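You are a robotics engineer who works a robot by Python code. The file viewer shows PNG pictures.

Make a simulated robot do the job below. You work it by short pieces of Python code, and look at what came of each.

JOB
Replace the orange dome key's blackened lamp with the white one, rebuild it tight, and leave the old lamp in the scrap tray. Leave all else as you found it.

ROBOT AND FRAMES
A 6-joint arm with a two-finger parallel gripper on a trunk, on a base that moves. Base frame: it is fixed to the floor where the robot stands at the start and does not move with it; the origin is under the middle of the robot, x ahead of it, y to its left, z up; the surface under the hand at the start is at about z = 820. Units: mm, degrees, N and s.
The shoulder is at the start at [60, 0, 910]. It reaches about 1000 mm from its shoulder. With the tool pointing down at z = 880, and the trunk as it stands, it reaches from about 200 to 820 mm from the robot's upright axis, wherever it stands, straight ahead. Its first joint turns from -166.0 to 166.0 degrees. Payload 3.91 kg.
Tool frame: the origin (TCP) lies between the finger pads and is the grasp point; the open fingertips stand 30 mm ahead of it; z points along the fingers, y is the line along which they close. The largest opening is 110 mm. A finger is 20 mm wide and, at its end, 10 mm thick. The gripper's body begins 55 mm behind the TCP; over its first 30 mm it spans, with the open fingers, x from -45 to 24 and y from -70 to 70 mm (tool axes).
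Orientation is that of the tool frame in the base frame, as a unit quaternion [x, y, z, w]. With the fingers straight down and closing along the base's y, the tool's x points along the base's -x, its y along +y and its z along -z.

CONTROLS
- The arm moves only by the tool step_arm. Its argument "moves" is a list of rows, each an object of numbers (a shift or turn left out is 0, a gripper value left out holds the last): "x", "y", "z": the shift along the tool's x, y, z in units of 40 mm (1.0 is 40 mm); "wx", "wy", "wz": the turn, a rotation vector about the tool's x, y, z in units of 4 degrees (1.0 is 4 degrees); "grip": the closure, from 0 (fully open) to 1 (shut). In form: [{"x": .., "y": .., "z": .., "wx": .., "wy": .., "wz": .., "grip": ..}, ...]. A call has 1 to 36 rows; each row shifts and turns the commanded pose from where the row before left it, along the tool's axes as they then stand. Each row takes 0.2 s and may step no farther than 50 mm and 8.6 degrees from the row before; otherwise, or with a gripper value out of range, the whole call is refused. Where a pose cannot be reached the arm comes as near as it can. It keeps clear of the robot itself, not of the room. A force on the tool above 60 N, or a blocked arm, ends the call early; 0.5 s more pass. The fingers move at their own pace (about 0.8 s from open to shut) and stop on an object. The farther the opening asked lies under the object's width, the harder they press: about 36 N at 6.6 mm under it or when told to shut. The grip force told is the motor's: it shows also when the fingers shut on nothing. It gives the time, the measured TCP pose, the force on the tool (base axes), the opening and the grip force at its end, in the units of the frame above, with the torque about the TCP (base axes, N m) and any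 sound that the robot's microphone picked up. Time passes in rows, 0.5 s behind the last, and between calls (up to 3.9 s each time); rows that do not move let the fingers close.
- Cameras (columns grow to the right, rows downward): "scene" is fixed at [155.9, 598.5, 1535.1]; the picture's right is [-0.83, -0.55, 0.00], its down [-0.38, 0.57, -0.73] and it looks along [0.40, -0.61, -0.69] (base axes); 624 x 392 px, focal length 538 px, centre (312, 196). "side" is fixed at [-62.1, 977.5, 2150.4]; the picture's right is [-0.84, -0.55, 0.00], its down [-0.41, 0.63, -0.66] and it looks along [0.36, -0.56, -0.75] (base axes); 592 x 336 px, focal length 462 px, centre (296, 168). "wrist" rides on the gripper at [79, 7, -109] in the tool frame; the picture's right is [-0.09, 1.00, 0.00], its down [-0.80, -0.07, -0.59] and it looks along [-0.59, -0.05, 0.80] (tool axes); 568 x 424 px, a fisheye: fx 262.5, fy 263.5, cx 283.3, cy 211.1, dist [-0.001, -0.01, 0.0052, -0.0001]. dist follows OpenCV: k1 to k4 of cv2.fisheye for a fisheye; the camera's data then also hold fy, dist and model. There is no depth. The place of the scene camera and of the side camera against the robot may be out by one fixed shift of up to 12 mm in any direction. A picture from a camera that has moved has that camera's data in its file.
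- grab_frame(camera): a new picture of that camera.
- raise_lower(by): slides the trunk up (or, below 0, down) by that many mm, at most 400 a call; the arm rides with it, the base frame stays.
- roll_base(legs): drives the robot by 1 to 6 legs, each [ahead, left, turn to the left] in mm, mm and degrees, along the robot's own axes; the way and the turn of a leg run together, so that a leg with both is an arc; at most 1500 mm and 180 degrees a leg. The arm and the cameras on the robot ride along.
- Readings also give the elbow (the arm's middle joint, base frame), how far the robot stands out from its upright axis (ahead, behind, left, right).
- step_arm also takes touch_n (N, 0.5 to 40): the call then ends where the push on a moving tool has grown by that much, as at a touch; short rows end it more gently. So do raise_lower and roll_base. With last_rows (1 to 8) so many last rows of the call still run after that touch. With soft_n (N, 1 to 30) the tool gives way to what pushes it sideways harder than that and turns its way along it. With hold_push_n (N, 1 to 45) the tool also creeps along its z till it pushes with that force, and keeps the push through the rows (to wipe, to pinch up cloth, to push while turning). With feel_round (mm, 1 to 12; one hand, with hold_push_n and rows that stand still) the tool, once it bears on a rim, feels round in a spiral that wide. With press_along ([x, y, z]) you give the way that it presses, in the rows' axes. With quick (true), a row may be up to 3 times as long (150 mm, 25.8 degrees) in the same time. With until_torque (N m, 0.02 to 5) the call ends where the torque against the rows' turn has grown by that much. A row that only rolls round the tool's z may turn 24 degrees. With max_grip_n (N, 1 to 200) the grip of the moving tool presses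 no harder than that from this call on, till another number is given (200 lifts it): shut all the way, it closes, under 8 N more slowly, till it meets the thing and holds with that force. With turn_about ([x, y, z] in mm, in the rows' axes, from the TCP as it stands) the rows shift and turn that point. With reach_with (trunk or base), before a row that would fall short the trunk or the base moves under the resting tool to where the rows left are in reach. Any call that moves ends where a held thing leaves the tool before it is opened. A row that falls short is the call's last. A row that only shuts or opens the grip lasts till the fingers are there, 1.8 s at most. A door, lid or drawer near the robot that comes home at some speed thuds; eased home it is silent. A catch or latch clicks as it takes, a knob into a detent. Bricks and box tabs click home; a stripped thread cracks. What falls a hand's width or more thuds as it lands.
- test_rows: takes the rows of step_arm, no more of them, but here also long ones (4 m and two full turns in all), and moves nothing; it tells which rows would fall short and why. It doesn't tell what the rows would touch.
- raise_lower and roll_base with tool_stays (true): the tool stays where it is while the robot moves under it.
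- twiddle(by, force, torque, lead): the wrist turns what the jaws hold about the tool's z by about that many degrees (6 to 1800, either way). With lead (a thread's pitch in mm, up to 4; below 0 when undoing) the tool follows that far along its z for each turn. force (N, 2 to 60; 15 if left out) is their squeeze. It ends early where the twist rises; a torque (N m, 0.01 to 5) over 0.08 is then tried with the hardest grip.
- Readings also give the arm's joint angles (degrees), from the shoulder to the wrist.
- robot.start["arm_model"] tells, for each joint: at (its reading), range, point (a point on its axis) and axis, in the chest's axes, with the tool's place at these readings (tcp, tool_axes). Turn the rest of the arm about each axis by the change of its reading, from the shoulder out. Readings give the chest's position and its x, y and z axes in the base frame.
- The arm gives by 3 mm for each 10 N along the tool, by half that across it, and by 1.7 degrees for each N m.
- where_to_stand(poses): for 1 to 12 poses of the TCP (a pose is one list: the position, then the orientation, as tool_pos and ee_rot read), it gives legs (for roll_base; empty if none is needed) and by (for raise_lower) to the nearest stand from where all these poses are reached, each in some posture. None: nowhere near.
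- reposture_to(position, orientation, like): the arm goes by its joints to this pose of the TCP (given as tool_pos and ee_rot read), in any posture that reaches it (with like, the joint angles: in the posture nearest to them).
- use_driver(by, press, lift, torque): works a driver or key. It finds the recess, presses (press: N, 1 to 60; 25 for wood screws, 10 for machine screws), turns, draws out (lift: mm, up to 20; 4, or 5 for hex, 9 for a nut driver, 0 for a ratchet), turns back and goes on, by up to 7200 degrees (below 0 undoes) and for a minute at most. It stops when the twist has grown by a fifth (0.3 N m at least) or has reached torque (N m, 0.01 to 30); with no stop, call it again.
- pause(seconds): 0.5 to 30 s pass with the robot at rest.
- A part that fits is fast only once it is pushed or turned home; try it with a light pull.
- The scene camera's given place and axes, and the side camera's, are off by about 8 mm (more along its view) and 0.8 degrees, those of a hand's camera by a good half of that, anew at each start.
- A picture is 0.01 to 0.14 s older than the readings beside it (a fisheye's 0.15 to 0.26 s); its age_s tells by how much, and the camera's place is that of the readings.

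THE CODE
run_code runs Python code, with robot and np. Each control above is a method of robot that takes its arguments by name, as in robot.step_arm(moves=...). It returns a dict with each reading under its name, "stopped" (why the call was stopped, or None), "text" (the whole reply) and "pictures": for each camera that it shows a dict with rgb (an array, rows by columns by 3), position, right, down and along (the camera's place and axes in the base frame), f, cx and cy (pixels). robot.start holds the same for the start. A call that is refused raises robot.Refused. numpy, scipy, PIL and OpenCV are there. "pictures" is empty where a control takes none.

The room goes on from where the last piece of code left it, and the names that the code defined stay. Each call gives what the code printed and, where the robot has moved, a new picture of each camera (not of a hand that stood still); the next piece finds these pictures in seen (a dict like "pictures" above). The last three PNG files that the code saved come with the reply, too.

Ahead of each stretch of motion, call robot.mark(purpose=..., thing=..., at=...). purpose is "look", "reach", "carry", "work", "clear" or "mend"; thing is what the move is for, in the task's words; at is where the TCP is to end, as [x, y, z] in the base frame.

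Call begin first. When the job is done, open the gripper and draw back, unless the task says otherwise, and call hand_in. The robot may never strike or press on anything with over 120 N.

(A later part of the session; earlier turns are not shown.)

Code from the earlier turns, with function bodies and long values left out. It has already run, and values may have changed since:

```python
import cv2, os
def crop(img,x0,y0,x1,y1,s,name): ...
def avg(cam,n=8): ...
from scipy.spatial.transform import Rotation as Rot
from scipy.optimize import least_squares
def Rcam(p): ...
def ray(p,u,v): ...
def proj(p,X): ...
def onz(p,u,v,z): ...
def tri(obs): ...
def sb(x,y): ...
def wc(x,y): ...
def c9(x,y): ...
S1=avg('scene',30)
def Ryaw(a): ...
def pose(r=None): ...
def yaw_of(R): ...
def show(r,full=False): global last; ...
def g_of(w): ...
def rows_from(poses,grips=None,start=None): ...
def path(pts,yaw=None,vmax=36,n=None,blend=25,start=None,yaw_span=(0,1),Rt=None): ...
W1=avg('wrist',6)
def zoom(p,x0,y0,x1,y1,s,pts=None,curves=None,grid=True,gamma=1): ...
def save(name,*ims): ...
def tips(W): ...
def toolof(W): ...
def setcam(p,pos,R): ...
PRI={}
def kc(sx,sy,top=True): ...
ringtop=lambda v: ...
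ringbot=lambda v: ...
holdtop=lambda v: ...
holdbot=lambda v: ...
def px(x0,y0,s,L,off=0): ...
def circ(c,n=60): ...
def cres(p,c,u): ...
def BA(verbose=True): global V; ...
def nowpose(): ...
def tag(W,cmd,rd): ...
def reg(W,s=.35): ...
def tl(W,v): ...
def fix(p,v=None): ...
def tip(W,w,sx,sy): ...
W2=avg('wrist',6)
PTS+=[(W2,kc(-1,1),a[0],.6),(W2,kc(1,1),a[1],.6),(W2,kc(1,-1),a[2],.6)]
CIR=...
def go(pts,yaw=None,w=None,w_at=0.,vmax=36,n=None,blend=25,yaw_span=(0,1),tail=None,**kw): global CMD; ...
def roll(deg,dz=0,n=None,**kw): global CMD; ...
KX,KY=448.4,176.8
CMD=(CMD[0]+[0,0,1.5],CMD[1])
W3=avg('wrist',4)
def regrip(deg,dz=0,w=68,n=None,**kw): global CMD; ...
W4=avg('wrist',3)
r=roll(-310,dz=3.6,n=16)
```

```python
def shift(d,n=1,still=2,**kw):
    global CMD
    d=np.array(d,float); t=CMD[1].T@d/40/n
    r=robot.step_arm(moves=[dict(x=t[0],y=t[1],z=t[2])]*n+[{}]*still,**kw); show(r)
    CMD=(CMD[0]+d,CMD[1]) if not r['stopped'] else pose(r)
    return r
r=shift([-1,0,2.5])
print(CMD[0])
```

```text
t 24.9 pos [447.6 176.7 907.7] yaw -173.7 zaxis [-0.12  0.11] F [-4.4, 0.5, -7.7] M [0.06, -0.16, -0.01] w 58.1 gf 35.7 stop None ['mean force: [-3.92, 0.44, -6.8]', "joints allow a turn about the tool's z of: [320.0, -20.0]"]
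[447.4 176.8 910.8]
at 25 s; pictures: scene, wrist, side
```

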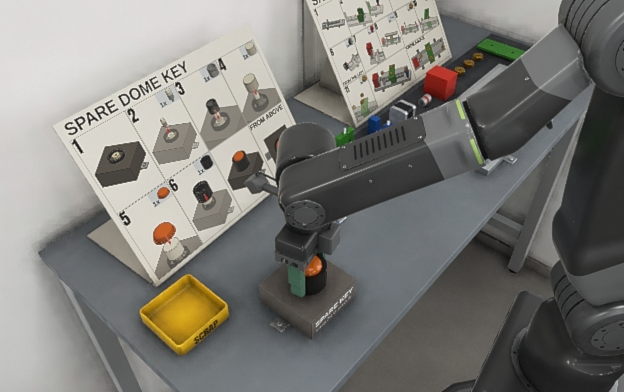

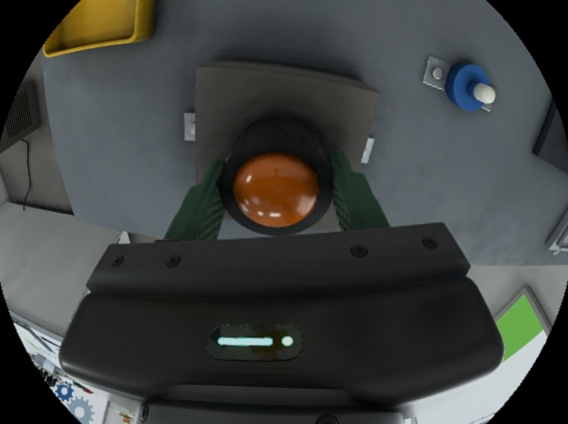

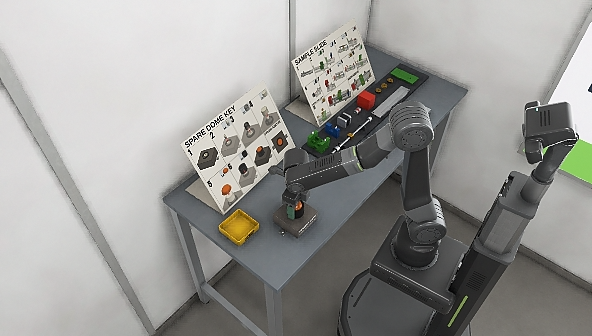

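```python
from scipy.ndimage import map_coordinates, gaussian_filter
W5=avg('wrist',4); tag(W5,None,pose())
def edges(W,X,rng=3.,minc=4,chan=None,sign=0,f=None):
    "X: Nx3 ordered curve points. returns subpixel edge points"
    f=f or fix(W); q=proj(f,X); t=np.gradient(q,axis=0); t/=np.linalg.norm(t,axis=1)[:,None]; nn=np.stack([t[:,1],-t[:,0]],1)
    img=gaussian_filter(W['rgb'].astype(float),(.6,.6,0)); out=[]
    s=np.arange(-rng-1,rng+1.01,.125)
    for a,b,c in zip(q,nn,t):
        pr=np.mean([[map_coordinates(img[...,k],[a[1]+s*b[1]+o*c[1],a[0]+s*b[0]+o*c[0]],order=1) for k in range(3)] for o in (-1,0,1)],0)
        g=(pr[:,8:]-pr[:,:-8]); m=np.linalg.norm(g,axis=0); ss=s[4:-4]; i=np.argmax(m)
        if m[i]<minc or i<3 or i>len(m)-4: continue
        lo,hi=max(0,i-6),min(len(m),i+7); w=np.clip(m[lo:hi]-.6*m[i],0,None)
        out.append(a+b*np.sum(w*ss[lo:hi])/w.sum())
    return np.array(out)
ims=[]
for W in (W3,W4,W5):
    f=fix(W)
    ims.append(zoom(W,160,30,420,250,3,pts=proj(f,[kc(a,b)(V) for a in(-1,1) for b in (-1,1)]),curves=[proj(f,circ(ringtop(V))),proj(f,circ(holdtop(V)))],gamma=.6))
save('a.png',*ims[:2]); save('b.png',ims[2],zoom(W3,410,40,520,130,6,curves=[proj(fix(W3),circ(holdtop(V)))]))
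```

```text
at 25 s; pictures: a.png, b.png
```

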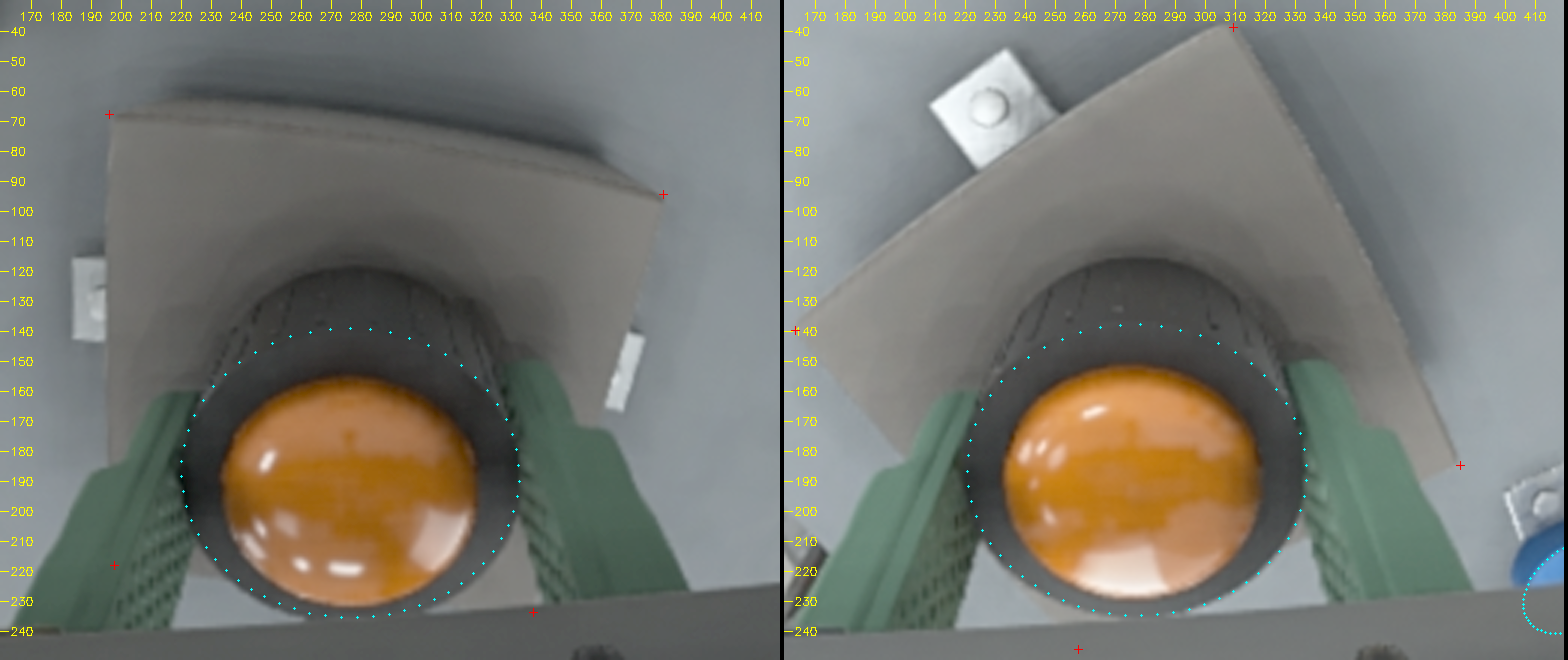

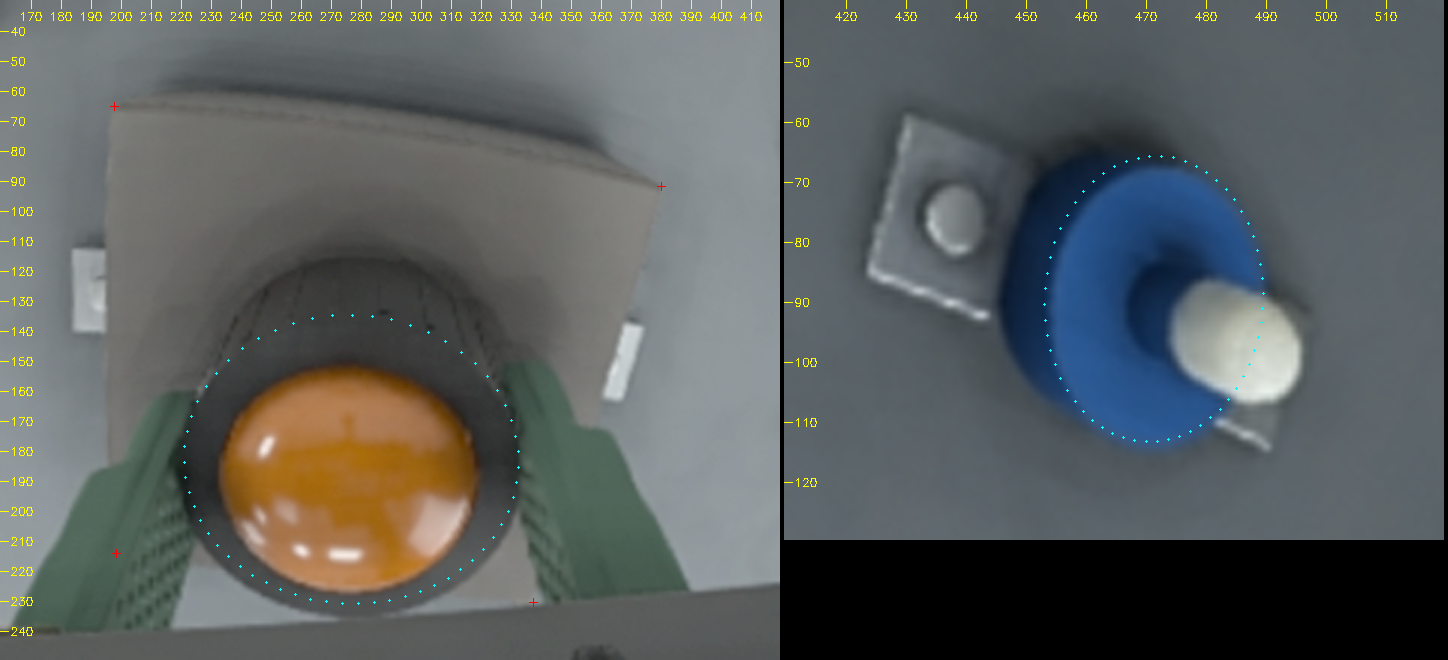

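```python
def fitcirc(W,us,c0,free=(0,1,2),f=None):
    f=f or fix(W); c0=np.array(c0,float); fr=list(free)
    def res(x):
        c=c0.copy(); c[fr]=x; return [cres(f,c,u) for u in us]
    s=least_squares(res,c0[fr],loss='soft_l1',f_scale=.5); c=c0.copy(); c[fr]=s.x
    return c,np.sqrt(np.mean(s.fun**2))
def arc(c,a0,a1,n=20):
    a=np.radians(np.linspace(a0,a1,n)); return np.stack([c[0]+c[3]*np.cos(a),c[1]+c[3]*np.sin(a),np.full(n,c[2])],1)
def intool(W,X):
    p,R=tl(W,V); return R.T@(np.array(X[:3])-p)
for W,z in ((W2,901),(W3,902.7),(W4,902.7),(W5,905)):
    c=(KX,KY,z+.5,22.0)
    e=edges(W,circ(c,50),rng=5,minc=15)
    c1,rm=fitcirc(W,e,c,(0,1,3)); 
    print('dome',c1,rm,intool(W,c1),tl(W,V)[0])
```

```text
dome [448.5  175.53 901.5   22.1 ] 0.9753552708023878 [-0.72  0.55 36.82] [447.73 176.05 938.32]
dome [446.46 177.04 903.2   21.52] 1.5957142430883715 [-2.08 -0.55  1.59] [448.59 176.72 904.79]
dome [447.5  176.97 903.2   21.56] 1.376215373437109 [ 0.07 -0.41  1.31] [447.81 176.69 904.51]
dome [447.57 177.68 905.5   20.96] 1.0378215750419315 [ 0.3  -0.81  1.88] [447.36 176.84 907.38]
at 25 s; pictures: none, as the robot has not moved
```

```python
def regrip(deg,to,w=68,n=None,**kw):
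    global CMD
    n=n or int(np.ceil(abs(deg)/23))
    p0,R0=CMD; to=np.array(to,float)
    mid=np.array([p0[0],p0[1],to[2]])
    ps=[(mid,R0)]
    for i in range(1,n+1): ps.append((to if i>=1 else mid,R0@Rot.from_euler('z',deg*i/n,degrees=True).as_matrix()))
    ps[0]=(to,R0)
    rows=rows_from(ps,None,CMD)
    for q in rows[1:]:
        for k in ('x','y','z','wx','wy'): q[k]=0.
    rows[0]['grip']=g_of(w)
    rows=[rows[0],{}]+rows[1:]+[{},dict(grip=1.0)]
    r=robot.step_arm(moves=rows,**kw); show(r); CMD=ps[-1]
    return r
r=regrip(310,[448.2,176.6,907.3])
n=16
r=robot.step_arm(moves=[dict(wz=-310/n/4,z=-2.8/n/40)]*n+[dict(z=-2.5/40),{},{}]); show(r)
CMD=(CMD[0]+[0,0,5.3],CMD[1]@Rot.from_euler('z',-310,degrees=True).as_matrix()); print(CMD[0])
```

```text
t 29.5 pos [447.7 175.7 907.3] yaw -123.9 zaxis [-0.2  -0.11] F [1.0, -0.9, 1.5] M [0.06, -0.03, -0.03] w 58.1 gf 36.6 stop None ['mean force: [0.13, -0.04, 0.57]', "joints allow a turn about the tool's z of: [10.0, -330.0]"]
t 33.4 pos [447.9 177.2 909.8] yaw -173.6 zaxis [-0.24  0.1 ] F [-3.2, 4.0, -11.4] M [0.27, 0.02, 0.0] w 58.1 gf 36.1 stop None ['mean force: [-1.83, 4.5, -11.28]', "joints allow a turn about the tool's z of: [320.0, -20.0]"]
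[448.2 176.6 912.6]
at 33 s; pictures: scene, wrist, side
```

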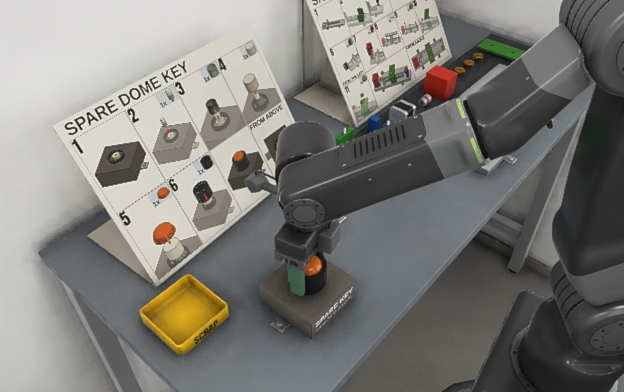

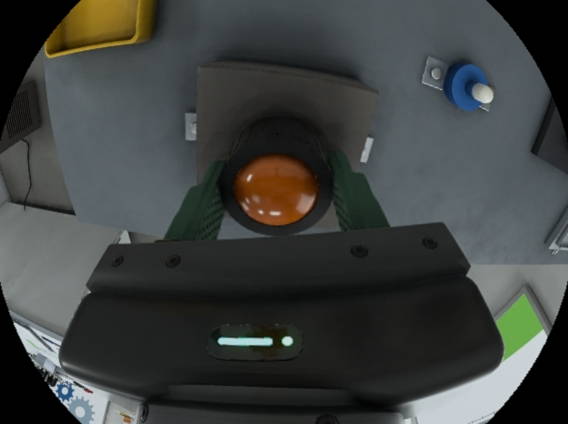

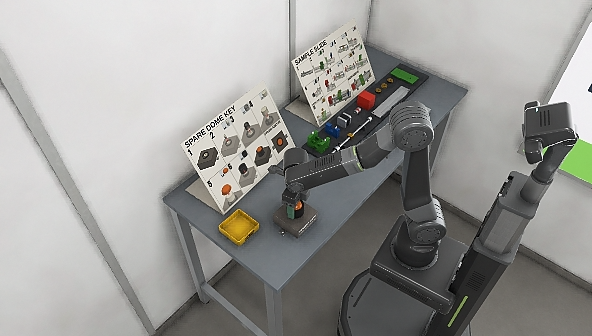

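```python
r=regrip(310,[448.2,176.8,909.0])
def undo(deg,pull):
    global CMD
    n=int(np.ceil(deg/20)); dz=2*deg/360+pull
    r=robot.step_arm(moves=[dict(wz=-deg/n/4,z=-dz/n/40)]*n+[{},{}]); show(r)
    CMD=(CMD[0]+[0,0,dz],CMD[1]@Rot.from_euler('z',-deg,degrees=True).as_matrix()); print(CMD[0]); return r
r=undo(140,1.8)
if r['mean force'][2]<-2.5: r=undo(170,0)
```

```text
t 38.3 pos [448. 176. 911.] yaw -123.7 zaxis [-0.36 -0.06] F [-1.2, 2.1, 0.7] M [0.0, 0.0, 0.0] w 58.2 gf 36.2 stop None ['mean force: [-0.24, 0.84, 0.74]', "joints allow a turn about the tool's z of: [10.0, -330.0]"]
t 40.2 pos [448.9 177.8 910.5] yaw 16.4 zaxis [ 0.26 -0.19] F [5.3, -0.6, -3.0] M [0.0, -0.05, -0.02] w 58.2 gf 35.7 stop None ['mean force: [5.17, -0.41, -3.32]', "joints allow a turn about the tool's z of: [150.0, -190.0]"]
[448.2  176.8  911.58]
t 42.6 pos [447.6 176.6 913.3] yaw -173.5 zaxis [0. 0.] F [-1.1, 2.9, -1.7] M [0.07, 0.04, -0.04] w 58.2 gf 36.1 stop None ['mean force: [-1.3, 2.33, -1.13]', "joints allow a turn about the tool's z of: [320.0, -20.0]"]
[448.2  176.8  912.52]
at 43 s; pictures: scene, wrist, side
```

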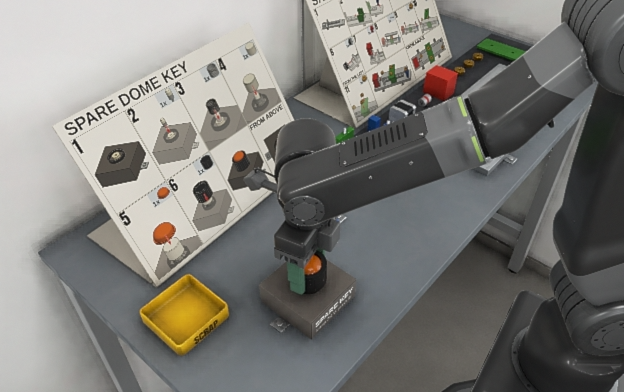

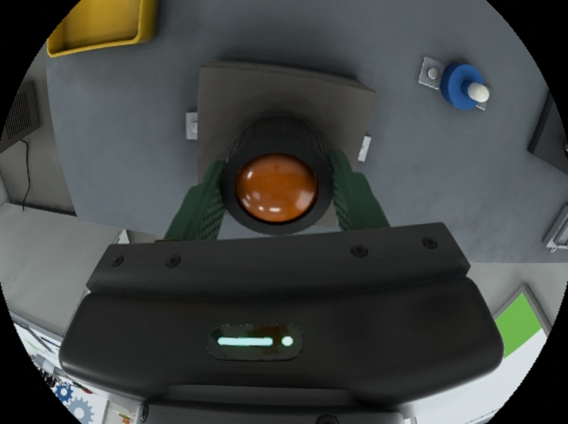

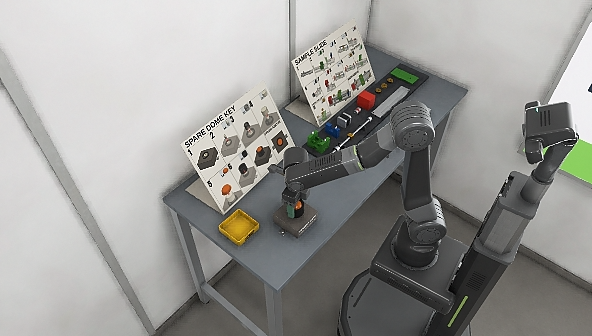

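```python
robot.mark(purpose='work',thing="lift the black ring off its thread",at=[448.2,176.9,919])
r=shift([0,0.2,6],n=3,touch_n=8)
W6=avg('wrist',4); tag(W6,CMD,pose()); S=avg('scene',4)
save('a.png',zoom(W6,200,90,360,250,5,gamma=.6),zoom(S,270,230,350,320,8,gamma=.7))
```

```text
t 43.7 pos [447.  176.9 917.8] yaw -173.7 zaxis [-0.11 -0.12] F [-0.5, 0.0, -0.8] M [0.01, -0.03, 0.01] w 58.2 gf 35.9 stop None ['mean force: [-0.37, -0.21, -0.52]', "joints allow a turn about the tool's z of: [320.0, -20.0]"]
at 44 s; pictures: scene, wrist, side, a.png
```

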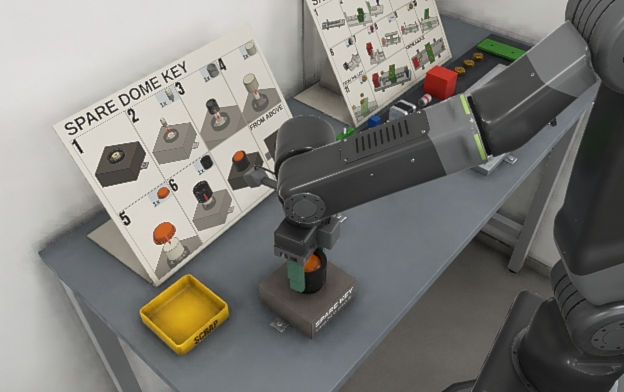

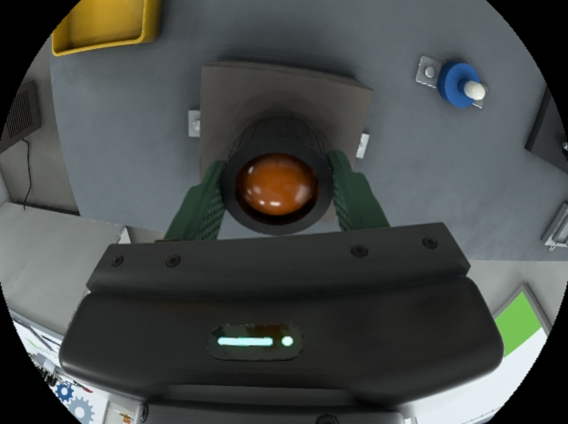

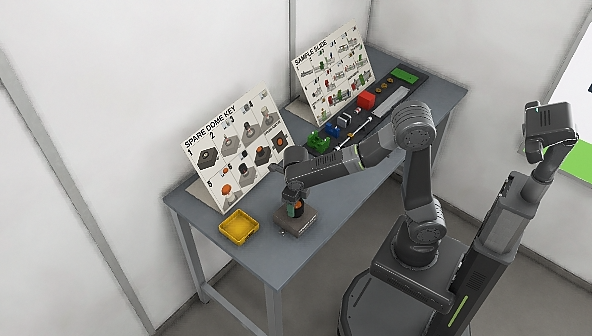

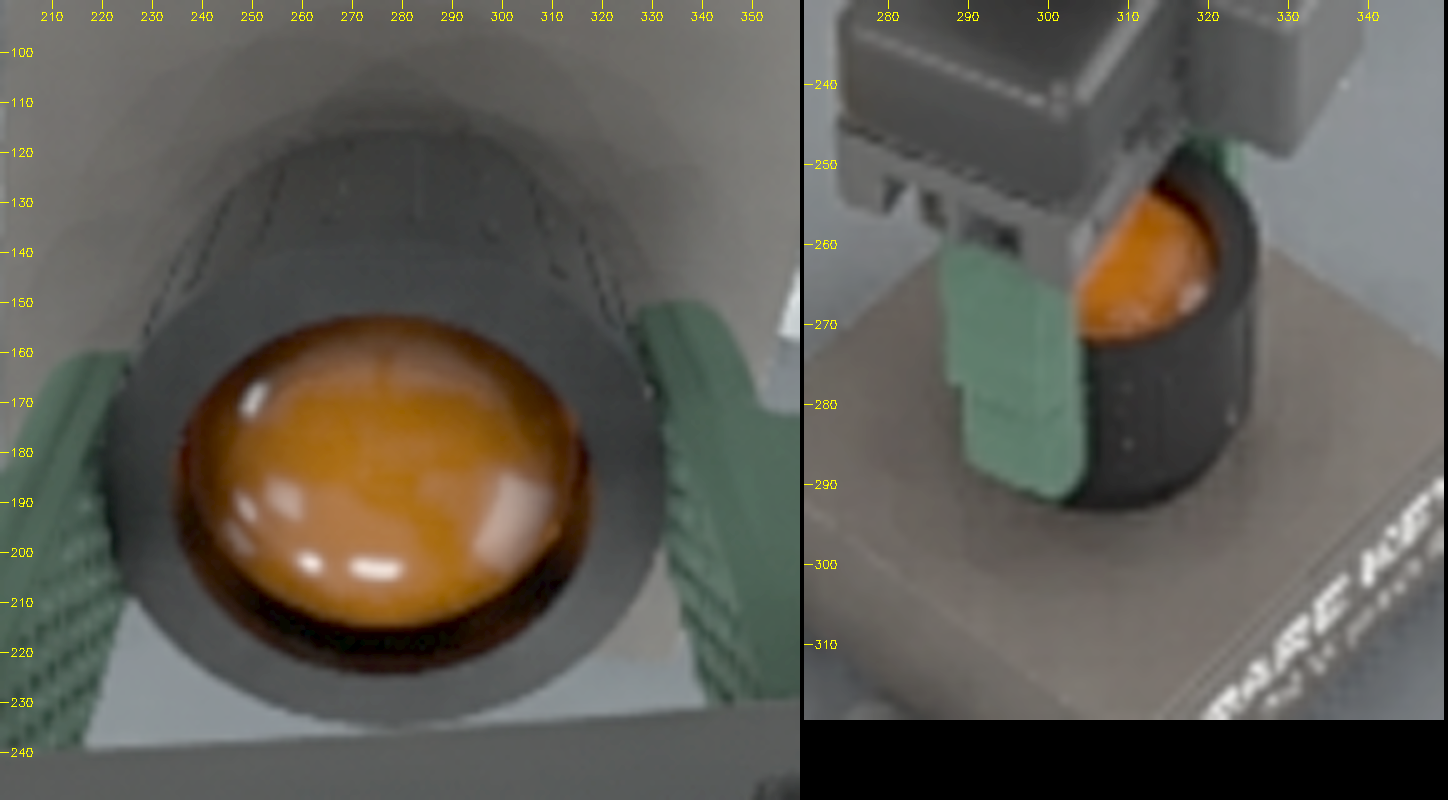

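```python
def ortho(p,x0,x1,y0,y1,z,s=2,f=None,grid=50):
    f=f or fix(p)
    xs=np.arange(x1,x0,-1/s); ys=np.arange(y1,y0,-1/s)
    X,Y=np.meshgrid(xs,ys,indexing='ij'); q=proj(f,np.stack([X.ravel(),Y.ravel(),np.full(X.size,z)],1)).reshape(*X.shape,2).astype(np.float32)
    im=cv2.remap(p['rgb'],q[...,0],q[...,1],cv2.INTER_CUBIC)
    if grid:
        for x in range(int(np.ceil(x0/grid)*grid),int(x1),grid):
            a=int((x1-x)*s); cv2.line(im,(0,a),(10,a),(255,255,0),1); cv2.putText(im,str(x),(12,a+4),0,.4,(255,0,0),1)
            for y in range(int(np.ceil(y0/grid)*grid),int(y1),grid): cv2.circle(im,(int((y1-y)*s),a),1,(255,0,0),-1)
        for y in range(int(np.ceil(y0/grid)*grid),int(y1),grid):
            a=int((y1-y)*s); cv2.line(im,(a,0),(a,10),(255,255,0),1); cv2.putText(im,str(y),(a-12,22),0,.4,(255,0,0),1)
    return im
save('a.png',ortho(S1,280,760,-150,480,820))
```

```text
at 44 s; pictures: a.png
```

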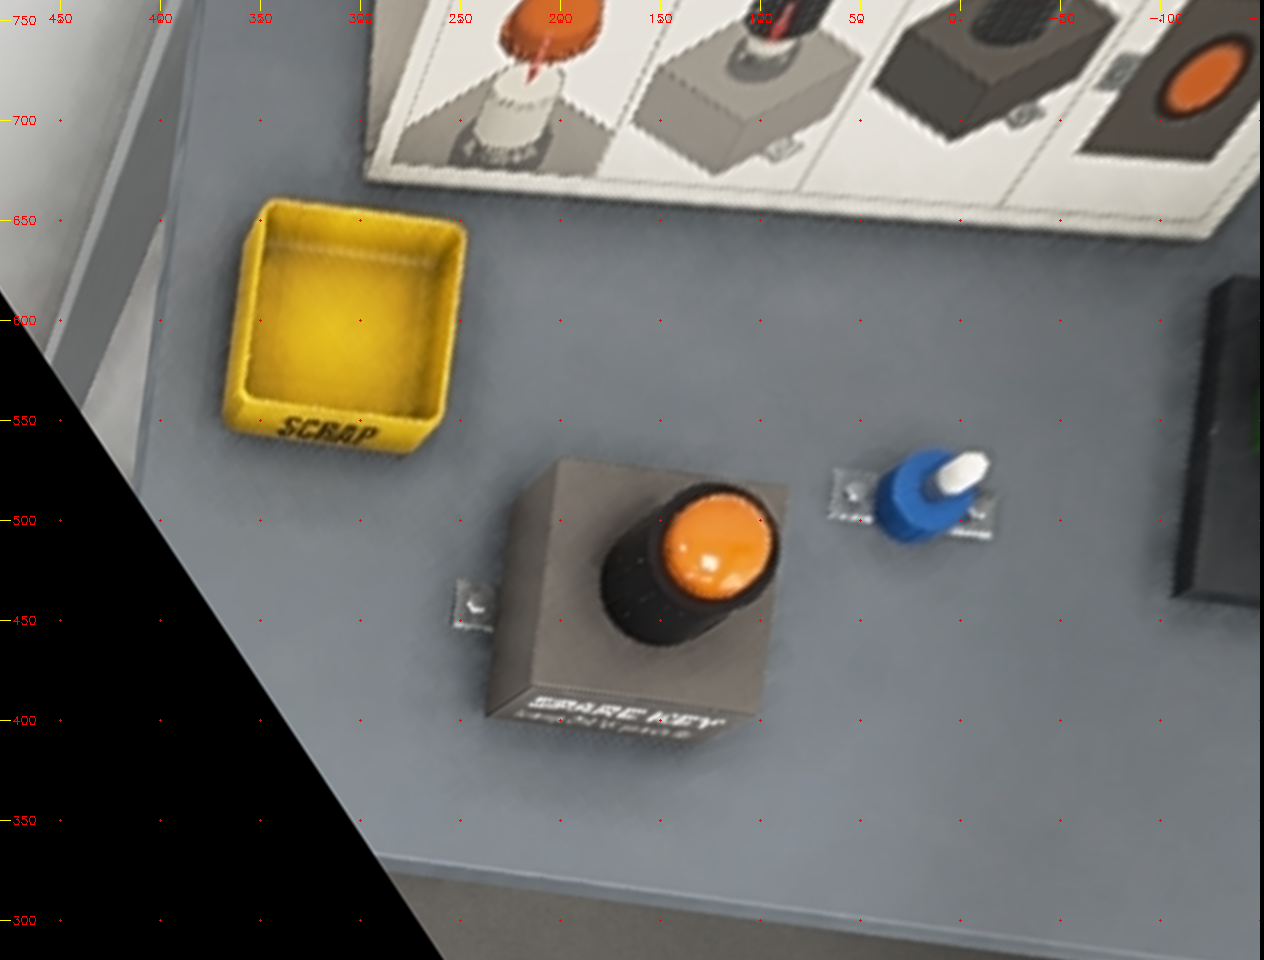

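```python
def trap(t,a=.25):
    t=np.clip(t,0,1); v=1/(1-a)
    return v*t*t/(2*a) if t<a else (1-v*(1-t)**2/(2*a) if t>1-a else v*(t-a/2))
def fly(pts,dyaw=0,w=None,w_at=0.,vmax=34,blend=25,n=None,ys=None,tail=None,level=True,a=.25,**kw):
    "pts: waypoints; dyaw: base yaw change; ys: (from,to) fractions of the time for the turn"
    global CMD
    p0,R0=CMD; P=[p0]+[np.array(x,float) for x in pts]; dense=[P[0]]
    for i in range(1,len(P)-1):
        A,b,c=P[i-1],P[i],P[i+1]; la,lc=np.linalg.norm(b-A),np.linalg.norm(c-b)
        bl=blend[i-1] if isinstance(blend,(list,tuple)) else blend
        ra=min(bl,la*(.5 if i>1 else .9)); rc=min(bl*2,lc*(.5 if i<len(P)-2 else .9)) if abs((c-b)[2])<.7*lc else min(bl,lc*(.5 if i<len(P)-2 else .9))
        if abs((b-A)[2])<.7*la: ra=min(bl*2,la*(.5 if i>1 else .9))
        s=b+(A-b)/la*ra; e=b+(c-b)/lc*rc
        for t in np.linspace(0,1,20): dense.append((1-t)**2*s+2*t*(1-t)*b+t*t*e)
    dense.append(P[-1]); dense=np.array(dense)
    L=np.r_[0,np.cumsum(np.linalg.norm(np.diff(dense,axis=0),axis=1))]
    ys=ys or (0,1)
    if n is None: n=max(2,int(np.ceil(L[-1]/(1-a)/vmax)),int(np.ceil(abs(dyaw)/.85/8.3/(ys[1]-ys[0]))))
    y0=yaw_of(R0); tilt=Rot.from_matrix(R0@Ryaw(y0).T).as_rotvec()
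    ps=[]
    for t in np.arange(1,n+1)/n:
        s=trap(t,a); q=np.array([np.interp(s*L[-1],L,dense[:,k]) for k in range(3)])
        u=trap((t-ys[0])/(ys[1]-ys[0]),.15)
        ps.append((q,Rot.from_rotvec(tilt*((1-s) if level else 1)).as_matrix()@Ryaw(y0+dyaw*u)))
    gr=[None]*n
    if w is not None: gr[min(n-1,int(w_at*n))]=g_of(w)
    r=robot.step_arm(moves=rows_from(ps,gr,CMD)+(tail or []),**kw); show(r)
    CMD=ps[-1] if not r['stopped'] else pose(r)
    return r
print(CMD[0],yaw_of(CMD[1]))
RING=np.array([410.,30.])
robot.mark(purpose='carry',thing="the black ring, to the table",at=[410,30,862])
r=fly([[CMD[0][0],CMD[0][1],990],[410,30,990],[410,30,870]],dyaw=-96,blend=[28,45],ys=(.25,1),vmax=24)
r=shift([0,0,-12],n=4,still=0,touch_n=3)
print(CMD[0])
```

```text
[448.2  177.   918.52] -174.0
t 47.9 pos [410.6  30.3 871.6] yaw 90.3 zaxis [-0.16 -0.16] F [0.2, 0.3, -1.0] M [0.0, 0.03, -0.01] w 58.2 gf 35.8 stop None ["joints allow a turn about the tool's z of: [240.0, -90.0]"]
t 49.5 pos [409.8  30.  859.7] yaw 90.5 zaxis [-0.16 -0.16] F [0.2, 0.8, 1.3] M [0.0, -0.03, 0.03] w 58.2 gf 36.1 stop stopped in row 4: the force on the tool changed by as much as was asked; the commanded pose now lies on the row's line, as far along as the tool got ["joints allow a turn about the tool's z of: [240.0, -90.0]", "stopped in row 4: the force on the tool changed by as much as was asked; the commanded pose now lies on the row's line, as far along as the tool got"]
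[409.8  30.  859.7]
at 50 s; pictures: scene, wrist, side
```

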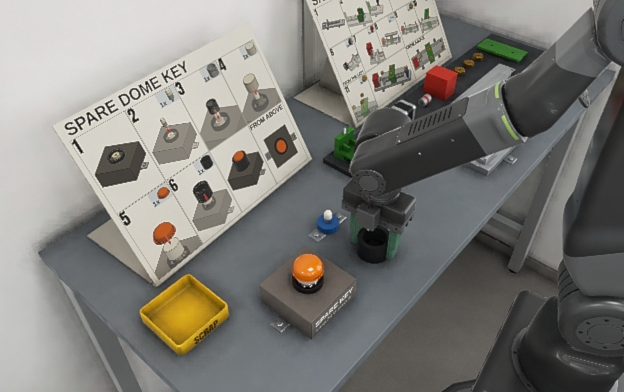

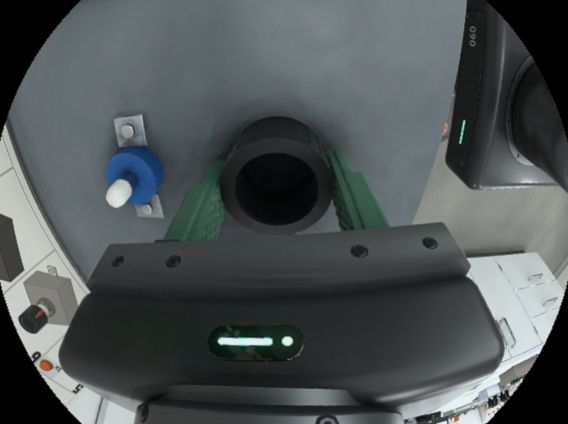

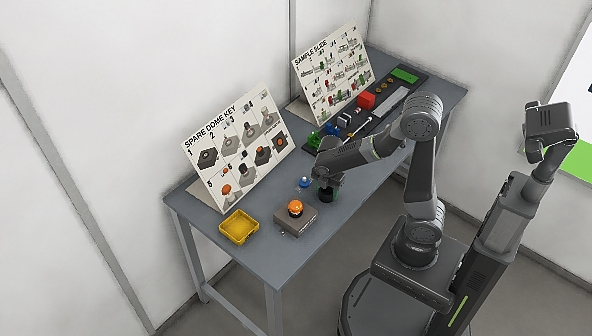

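```python
CMD=(np.array([410,30,859.6]),Ryaw(90)); RINGZ=859.6
W7=avg('wrist',6); tag(W7,CMD,pose()); S2=avg('scene',12)
f=fix(S2)
save('a.png',zoom(S2,280,240,340,305,14,gamma=.7),zoom(S2,280,240,340,305,8,curves=[proj(f,circ((KX,KY,863,26))),proj(f,circ((KX,KY,900,24)))],gamma=.7))
save('b.png',zoom(W7,90,105,180,230,8,curves=[proj(fix(W7),circ(holdtop(V)))],gamma=.8))
```

```text
at 50 s; pictures: a.png, b.png
```

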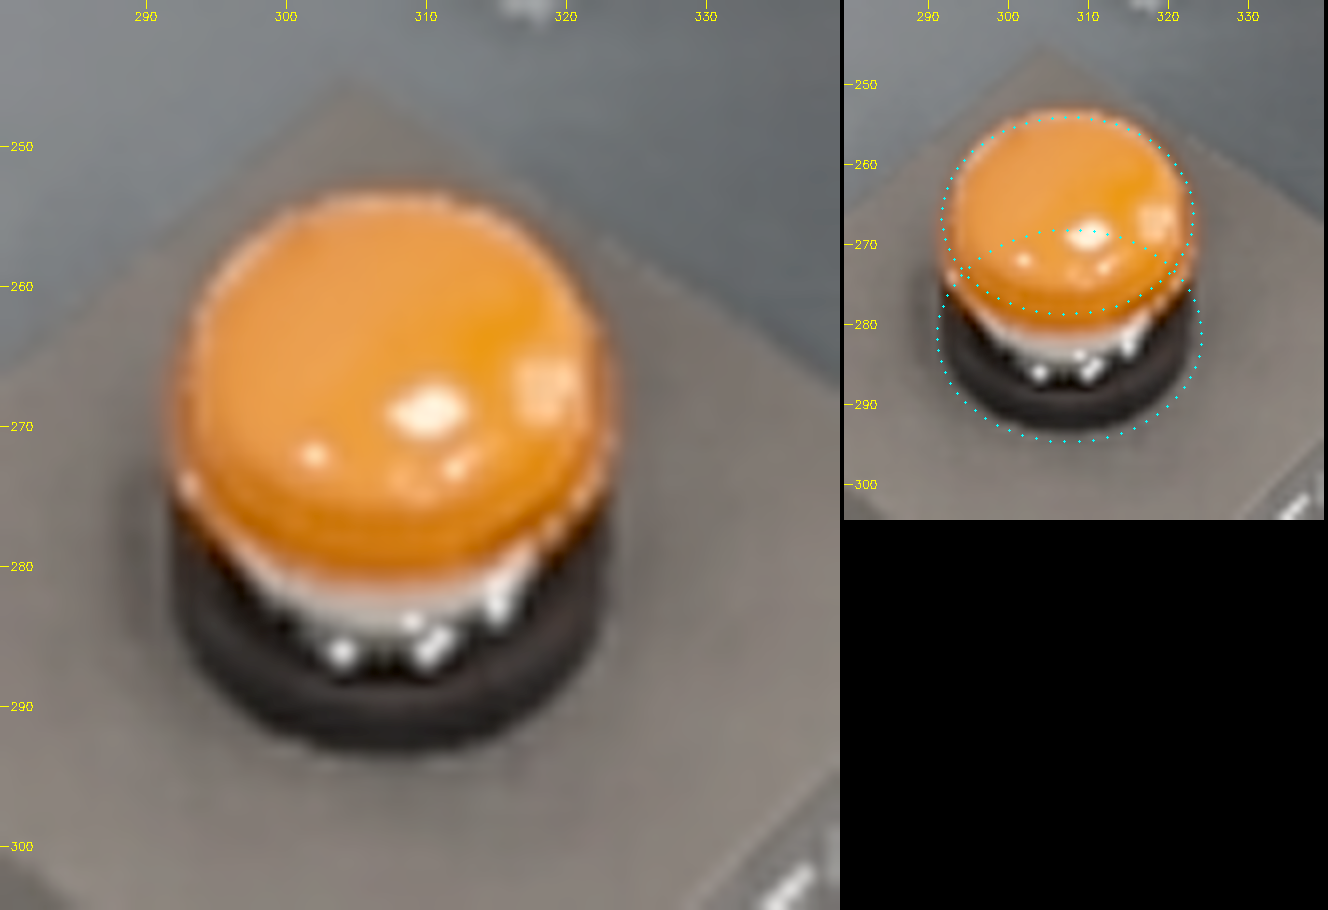

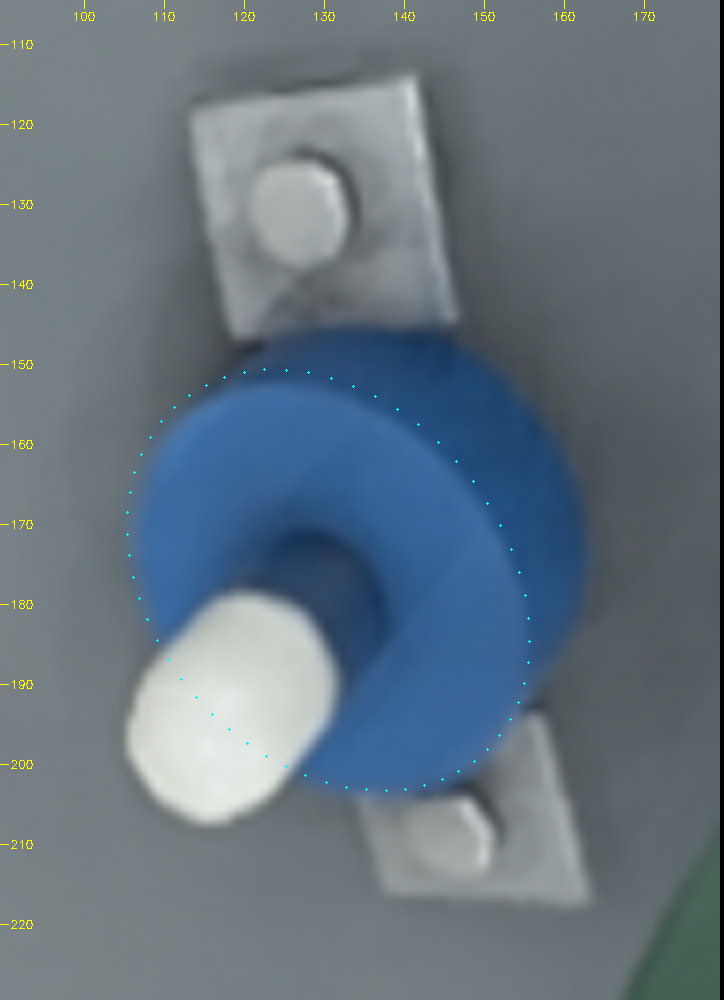

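```python
robot.mark(purpose='clear',thing="the black ring",at=[410,30,900])
r=robot.step_arm(moves=[dict(grip=g_of(70))]); show(r)
robot.mark(purpose='reach',thing="the orange dome",at=[KX,KY,945])
r=fly([[410,30,965],[KX,KY,965],[KX,KY,945]],dyaw=-90,blend=[35,18],ys=(.25,1),tail=[{},{}])
W8=avg('wrist',6); tag(W8,CMD,pose())
f=fix(W8)
save('a.png',zoom(W8,200,35,390,225,6,pts=proj(f,[kc(a,b)(V) for a in(-1,1) for b in (-1,1)]),curves=[proj(f,circ((KX,KY,896,24.7)))],gamma=.7))
```

```text
t 50.3 pos [410.2  30.1 859.3] yaw 90.5 zaxis [-0.16 -0.16] F [-0.5, -0.3, 0.0] M [0.06, -0.01, -0.02] w 70.1 gf 0.1 stop None ['mean force: [0.08, 0.19, 0.56]', "joints allow a turn about the tool's z of: [240.0, -90.0]"]
t 54.4 pos [449.3 176.5 945.1] yaw 0.2 zaxis [-0.23 -0.46] F [-0.3, 0.0, 0.8] M [0.01, 0.0, -0.01] w 70.1 gf 0.0 stop None ['mean force: [0.15, -0.08, -0.15]', "joints allow a turn about the tool's z of: [140.0, -200.0]"]
at 54 s; pictures: scene, wrist, side, a.png
```

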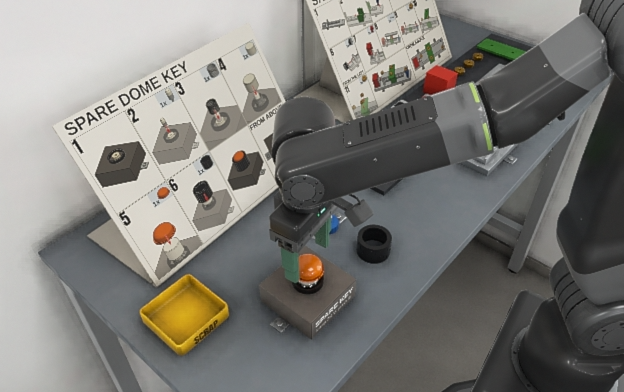

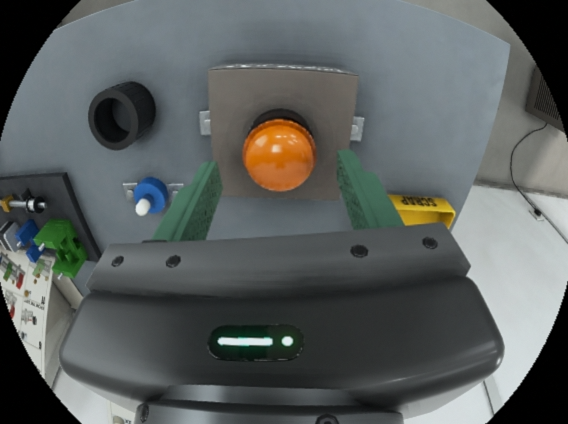

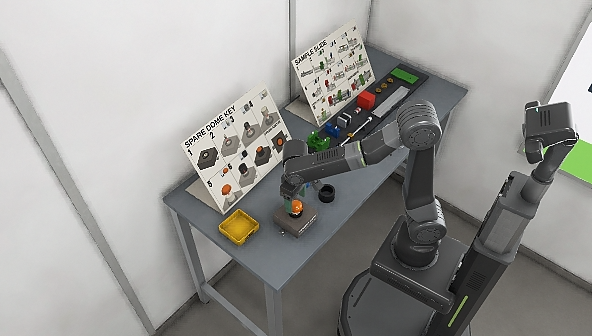

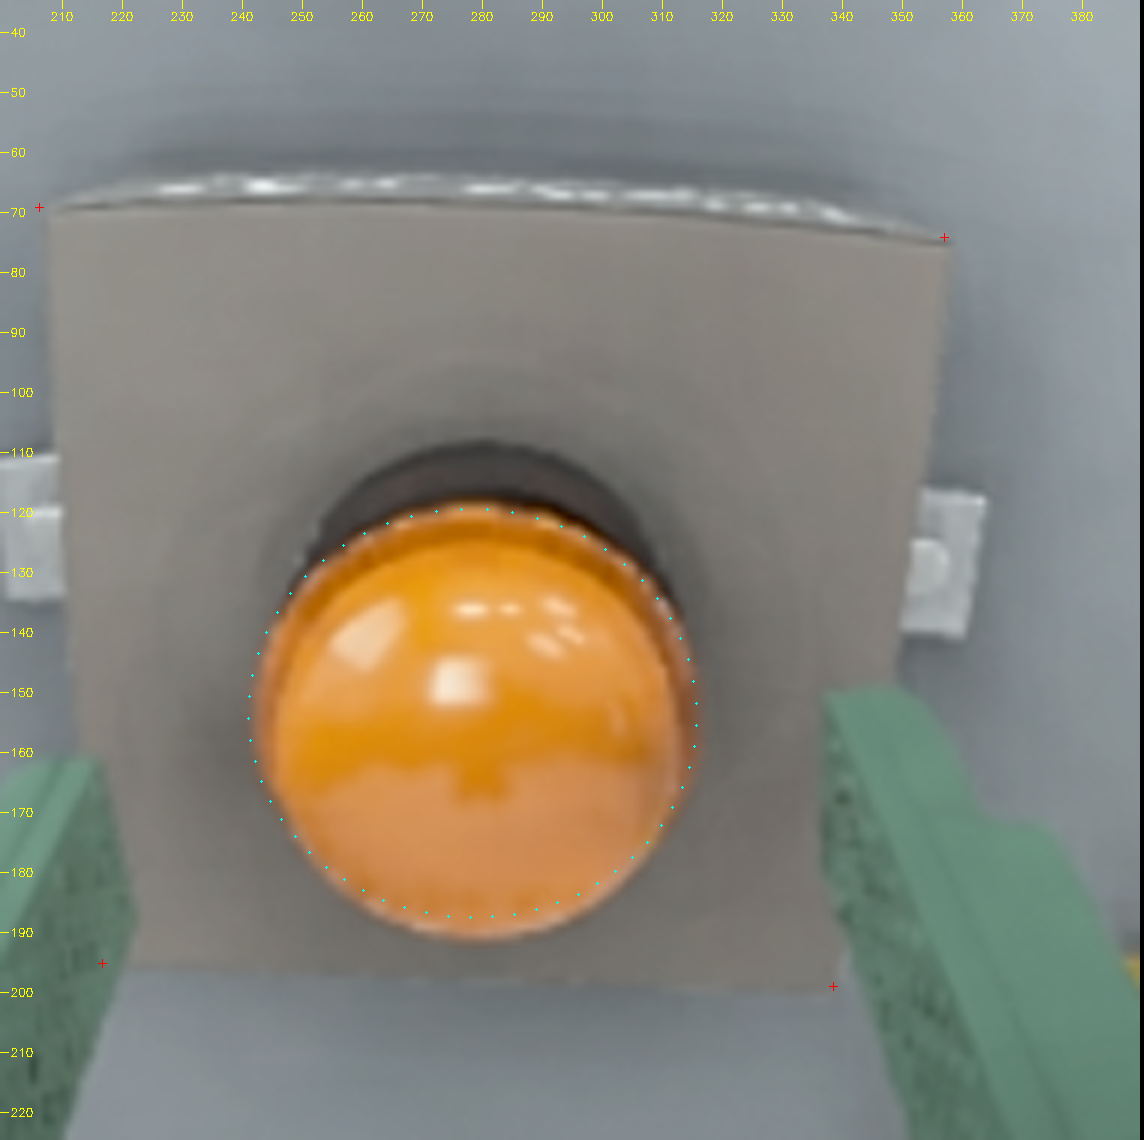

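```python
for W in (W3,W7,W8): reg(W,.45)
a=px(200,35,6,[(48,209),(950,242),(840,993)])
PTS+=[(W8,kc(-1,-1),a[0],.6),(W8,kc(-1,1),a[1],.6),(W8,kc(1,1),a[2],.6)]
a=px(160,30,3,[(110,117),(663,198)])
PTS+=[(W3,kc(1,1),a[0],.7),(W3,kc(1,-1),a[1],.7)]
CIR+=[(W7,holdtop,px(90,105,8,[(136,530),(270,382),(430,450),(527,630),(390,798),(175,425),(480,755)]),.5),(W7,holdbot,px(90,105,8,[(587,545),(520,390),(380,325)]),.6),
      (W3,holdtop,px(410,40,6,[(1163,167),(1052,300),(1150,450),(1250,230),(1085,205),(1075,405)],784),.5),(W3,holdbot,px(410,40,6,[(1000,300),(1030,200)],784),.7)]
PRI.update(dx=(448,3),dy=(177,3),dz=(895,10),dr=(24.7,3),cr=(24,3))
dflange=lambda v:(v['dx'],v['dy'],v['dz'],v['dr']); colbot=lambda v:(v['kx'],v['ky'],v['kz'],v['cr'])
CIR+=[(W8,dflange,px(200,35,6,[(478,500),(330,552),(630,556),(251,715),(698,725),(275,615),(675,615)]),.6),(S2,dflange,px(280,240,14,[(390,593),(260,552),(520,552),(165,420),(620,420)]),.5),
      (W8,colbot,px(200,35,6,[(482,439),(380,468),(590,472)]),.6),(S2,colbot,px(280,240,14,[(390,755),(240,705),(540,705)]),.5)]
def pv(ks): print(', '.join('%s %.2f'%(k,V[k]) for k in ks))
_BA=BA
def BA():
    s=_BA(False); sd=np.sqrt(np.diag(np.linalg.inv(s.jac.T@s.jac)))
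    print(', '.join('%s %.2f±%.2f'%(k,V[k],d) for k,d in zip(PRI,sd) if not (k[0]=='p' and k[1].isdigit()))); print('rms',np.sqrt(np.mean(s.fun**2))); return s
s=BA()
for W in (W1,W2,W3,W7,W8): print(tl(W,V)[0])
```

```text
wx -7.90±0.75, sx -7.44±5.07, wy 2.99±0.45, sy 12.09±4.43, wz -1.72±0.89, sz 6.09±5.74, wa -0.10±0.11, sa -0.07±0.36, wb 0.16±0.18, sb -0.37±0.40, wc 0.22±0.12, sc 0.01±0.25, kx 448.26±0.26, ky 177.15±0.29, kyaw -7.25±0.16, ka 54.19±0.22, kz 863.65±0.86, tz 820.42±0.93, rr 29.12±0.18, rz 901.47±0.88, hx 508.37±0.43, hy 23.34±0.42, hr 19.92±0.13, hz 833.67±0.86, tipz 30.05±0.49, tipx 9.57±0.17, gap 1.80±0.64, dx 447.97±0.59, dy 176.79±0.41, dz 894.58±1.36, dr 24.95±0.27, cr 24.20±0.33
rms 0.5070143340999596
[443.4  172.58 964.47]
[447.72 175.98 938.37]
[448.72 176.99 904.6 ]
[409.67  29.91 859.66]
[448.68 176.34 944.95]
at 54 s; pictures: none, as the robot has not moved
```

```python
KX,KY=448.2,177.0
robot.mark(purpose='reach',thing="the orange dome",at=[KX,KY,922.7])
r=fly([[448.1,176.9,922.7]],w=60,n=4,tail=[{},dict(grip=1.0)],max_grip_n=12)
W9=avg('wrist',4); tag(W9,CMD,pose())
robot.mark(purpose='carry',thing="the orange dome, off the plunger",at=[KX,KY,950])
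if 46<r['width']<52:
    r=fly([[448.1,176.9,950]],n=5)
W10=avg('wrist',4); tag(W10,CMD,pose()); S=avg('scene',6)
save('a.png',zoom(W9,210,100,350,230,5,gamma=.7),zoom(W10,210,100,350,230,5,gamma=.7)); save('b.png',zoom(S,270,220,350,310,10,gamma=.7))
```

```text
t 56.8 pos [448.9 176.5 921.7] yaw 0.2 zaxis [-0.23 -0.23] F [0.7, -0.2, 1.1] M [0.03, -0.02, 0.0] w 47.6 gf 10.5 stop None ['mean force: [0.08, 0.01, -0.03]', "joints allow a turn about the tool's z of: [140.0, -200.0]"]
t 58.3 pos [447.6 176.7 949.7] yaw 0.2 zaxis [-0.23 -0.12] F [-0.2, -0.9, 0.2] M [0.0, -0.01, -0.01] w 47.6 gf 10.6 stop None ["joints allow a turn about the tool's z of: [140.0, -200.0]"]
at 58 s; pictures: scene, wrist, side, a.png, b.png
```

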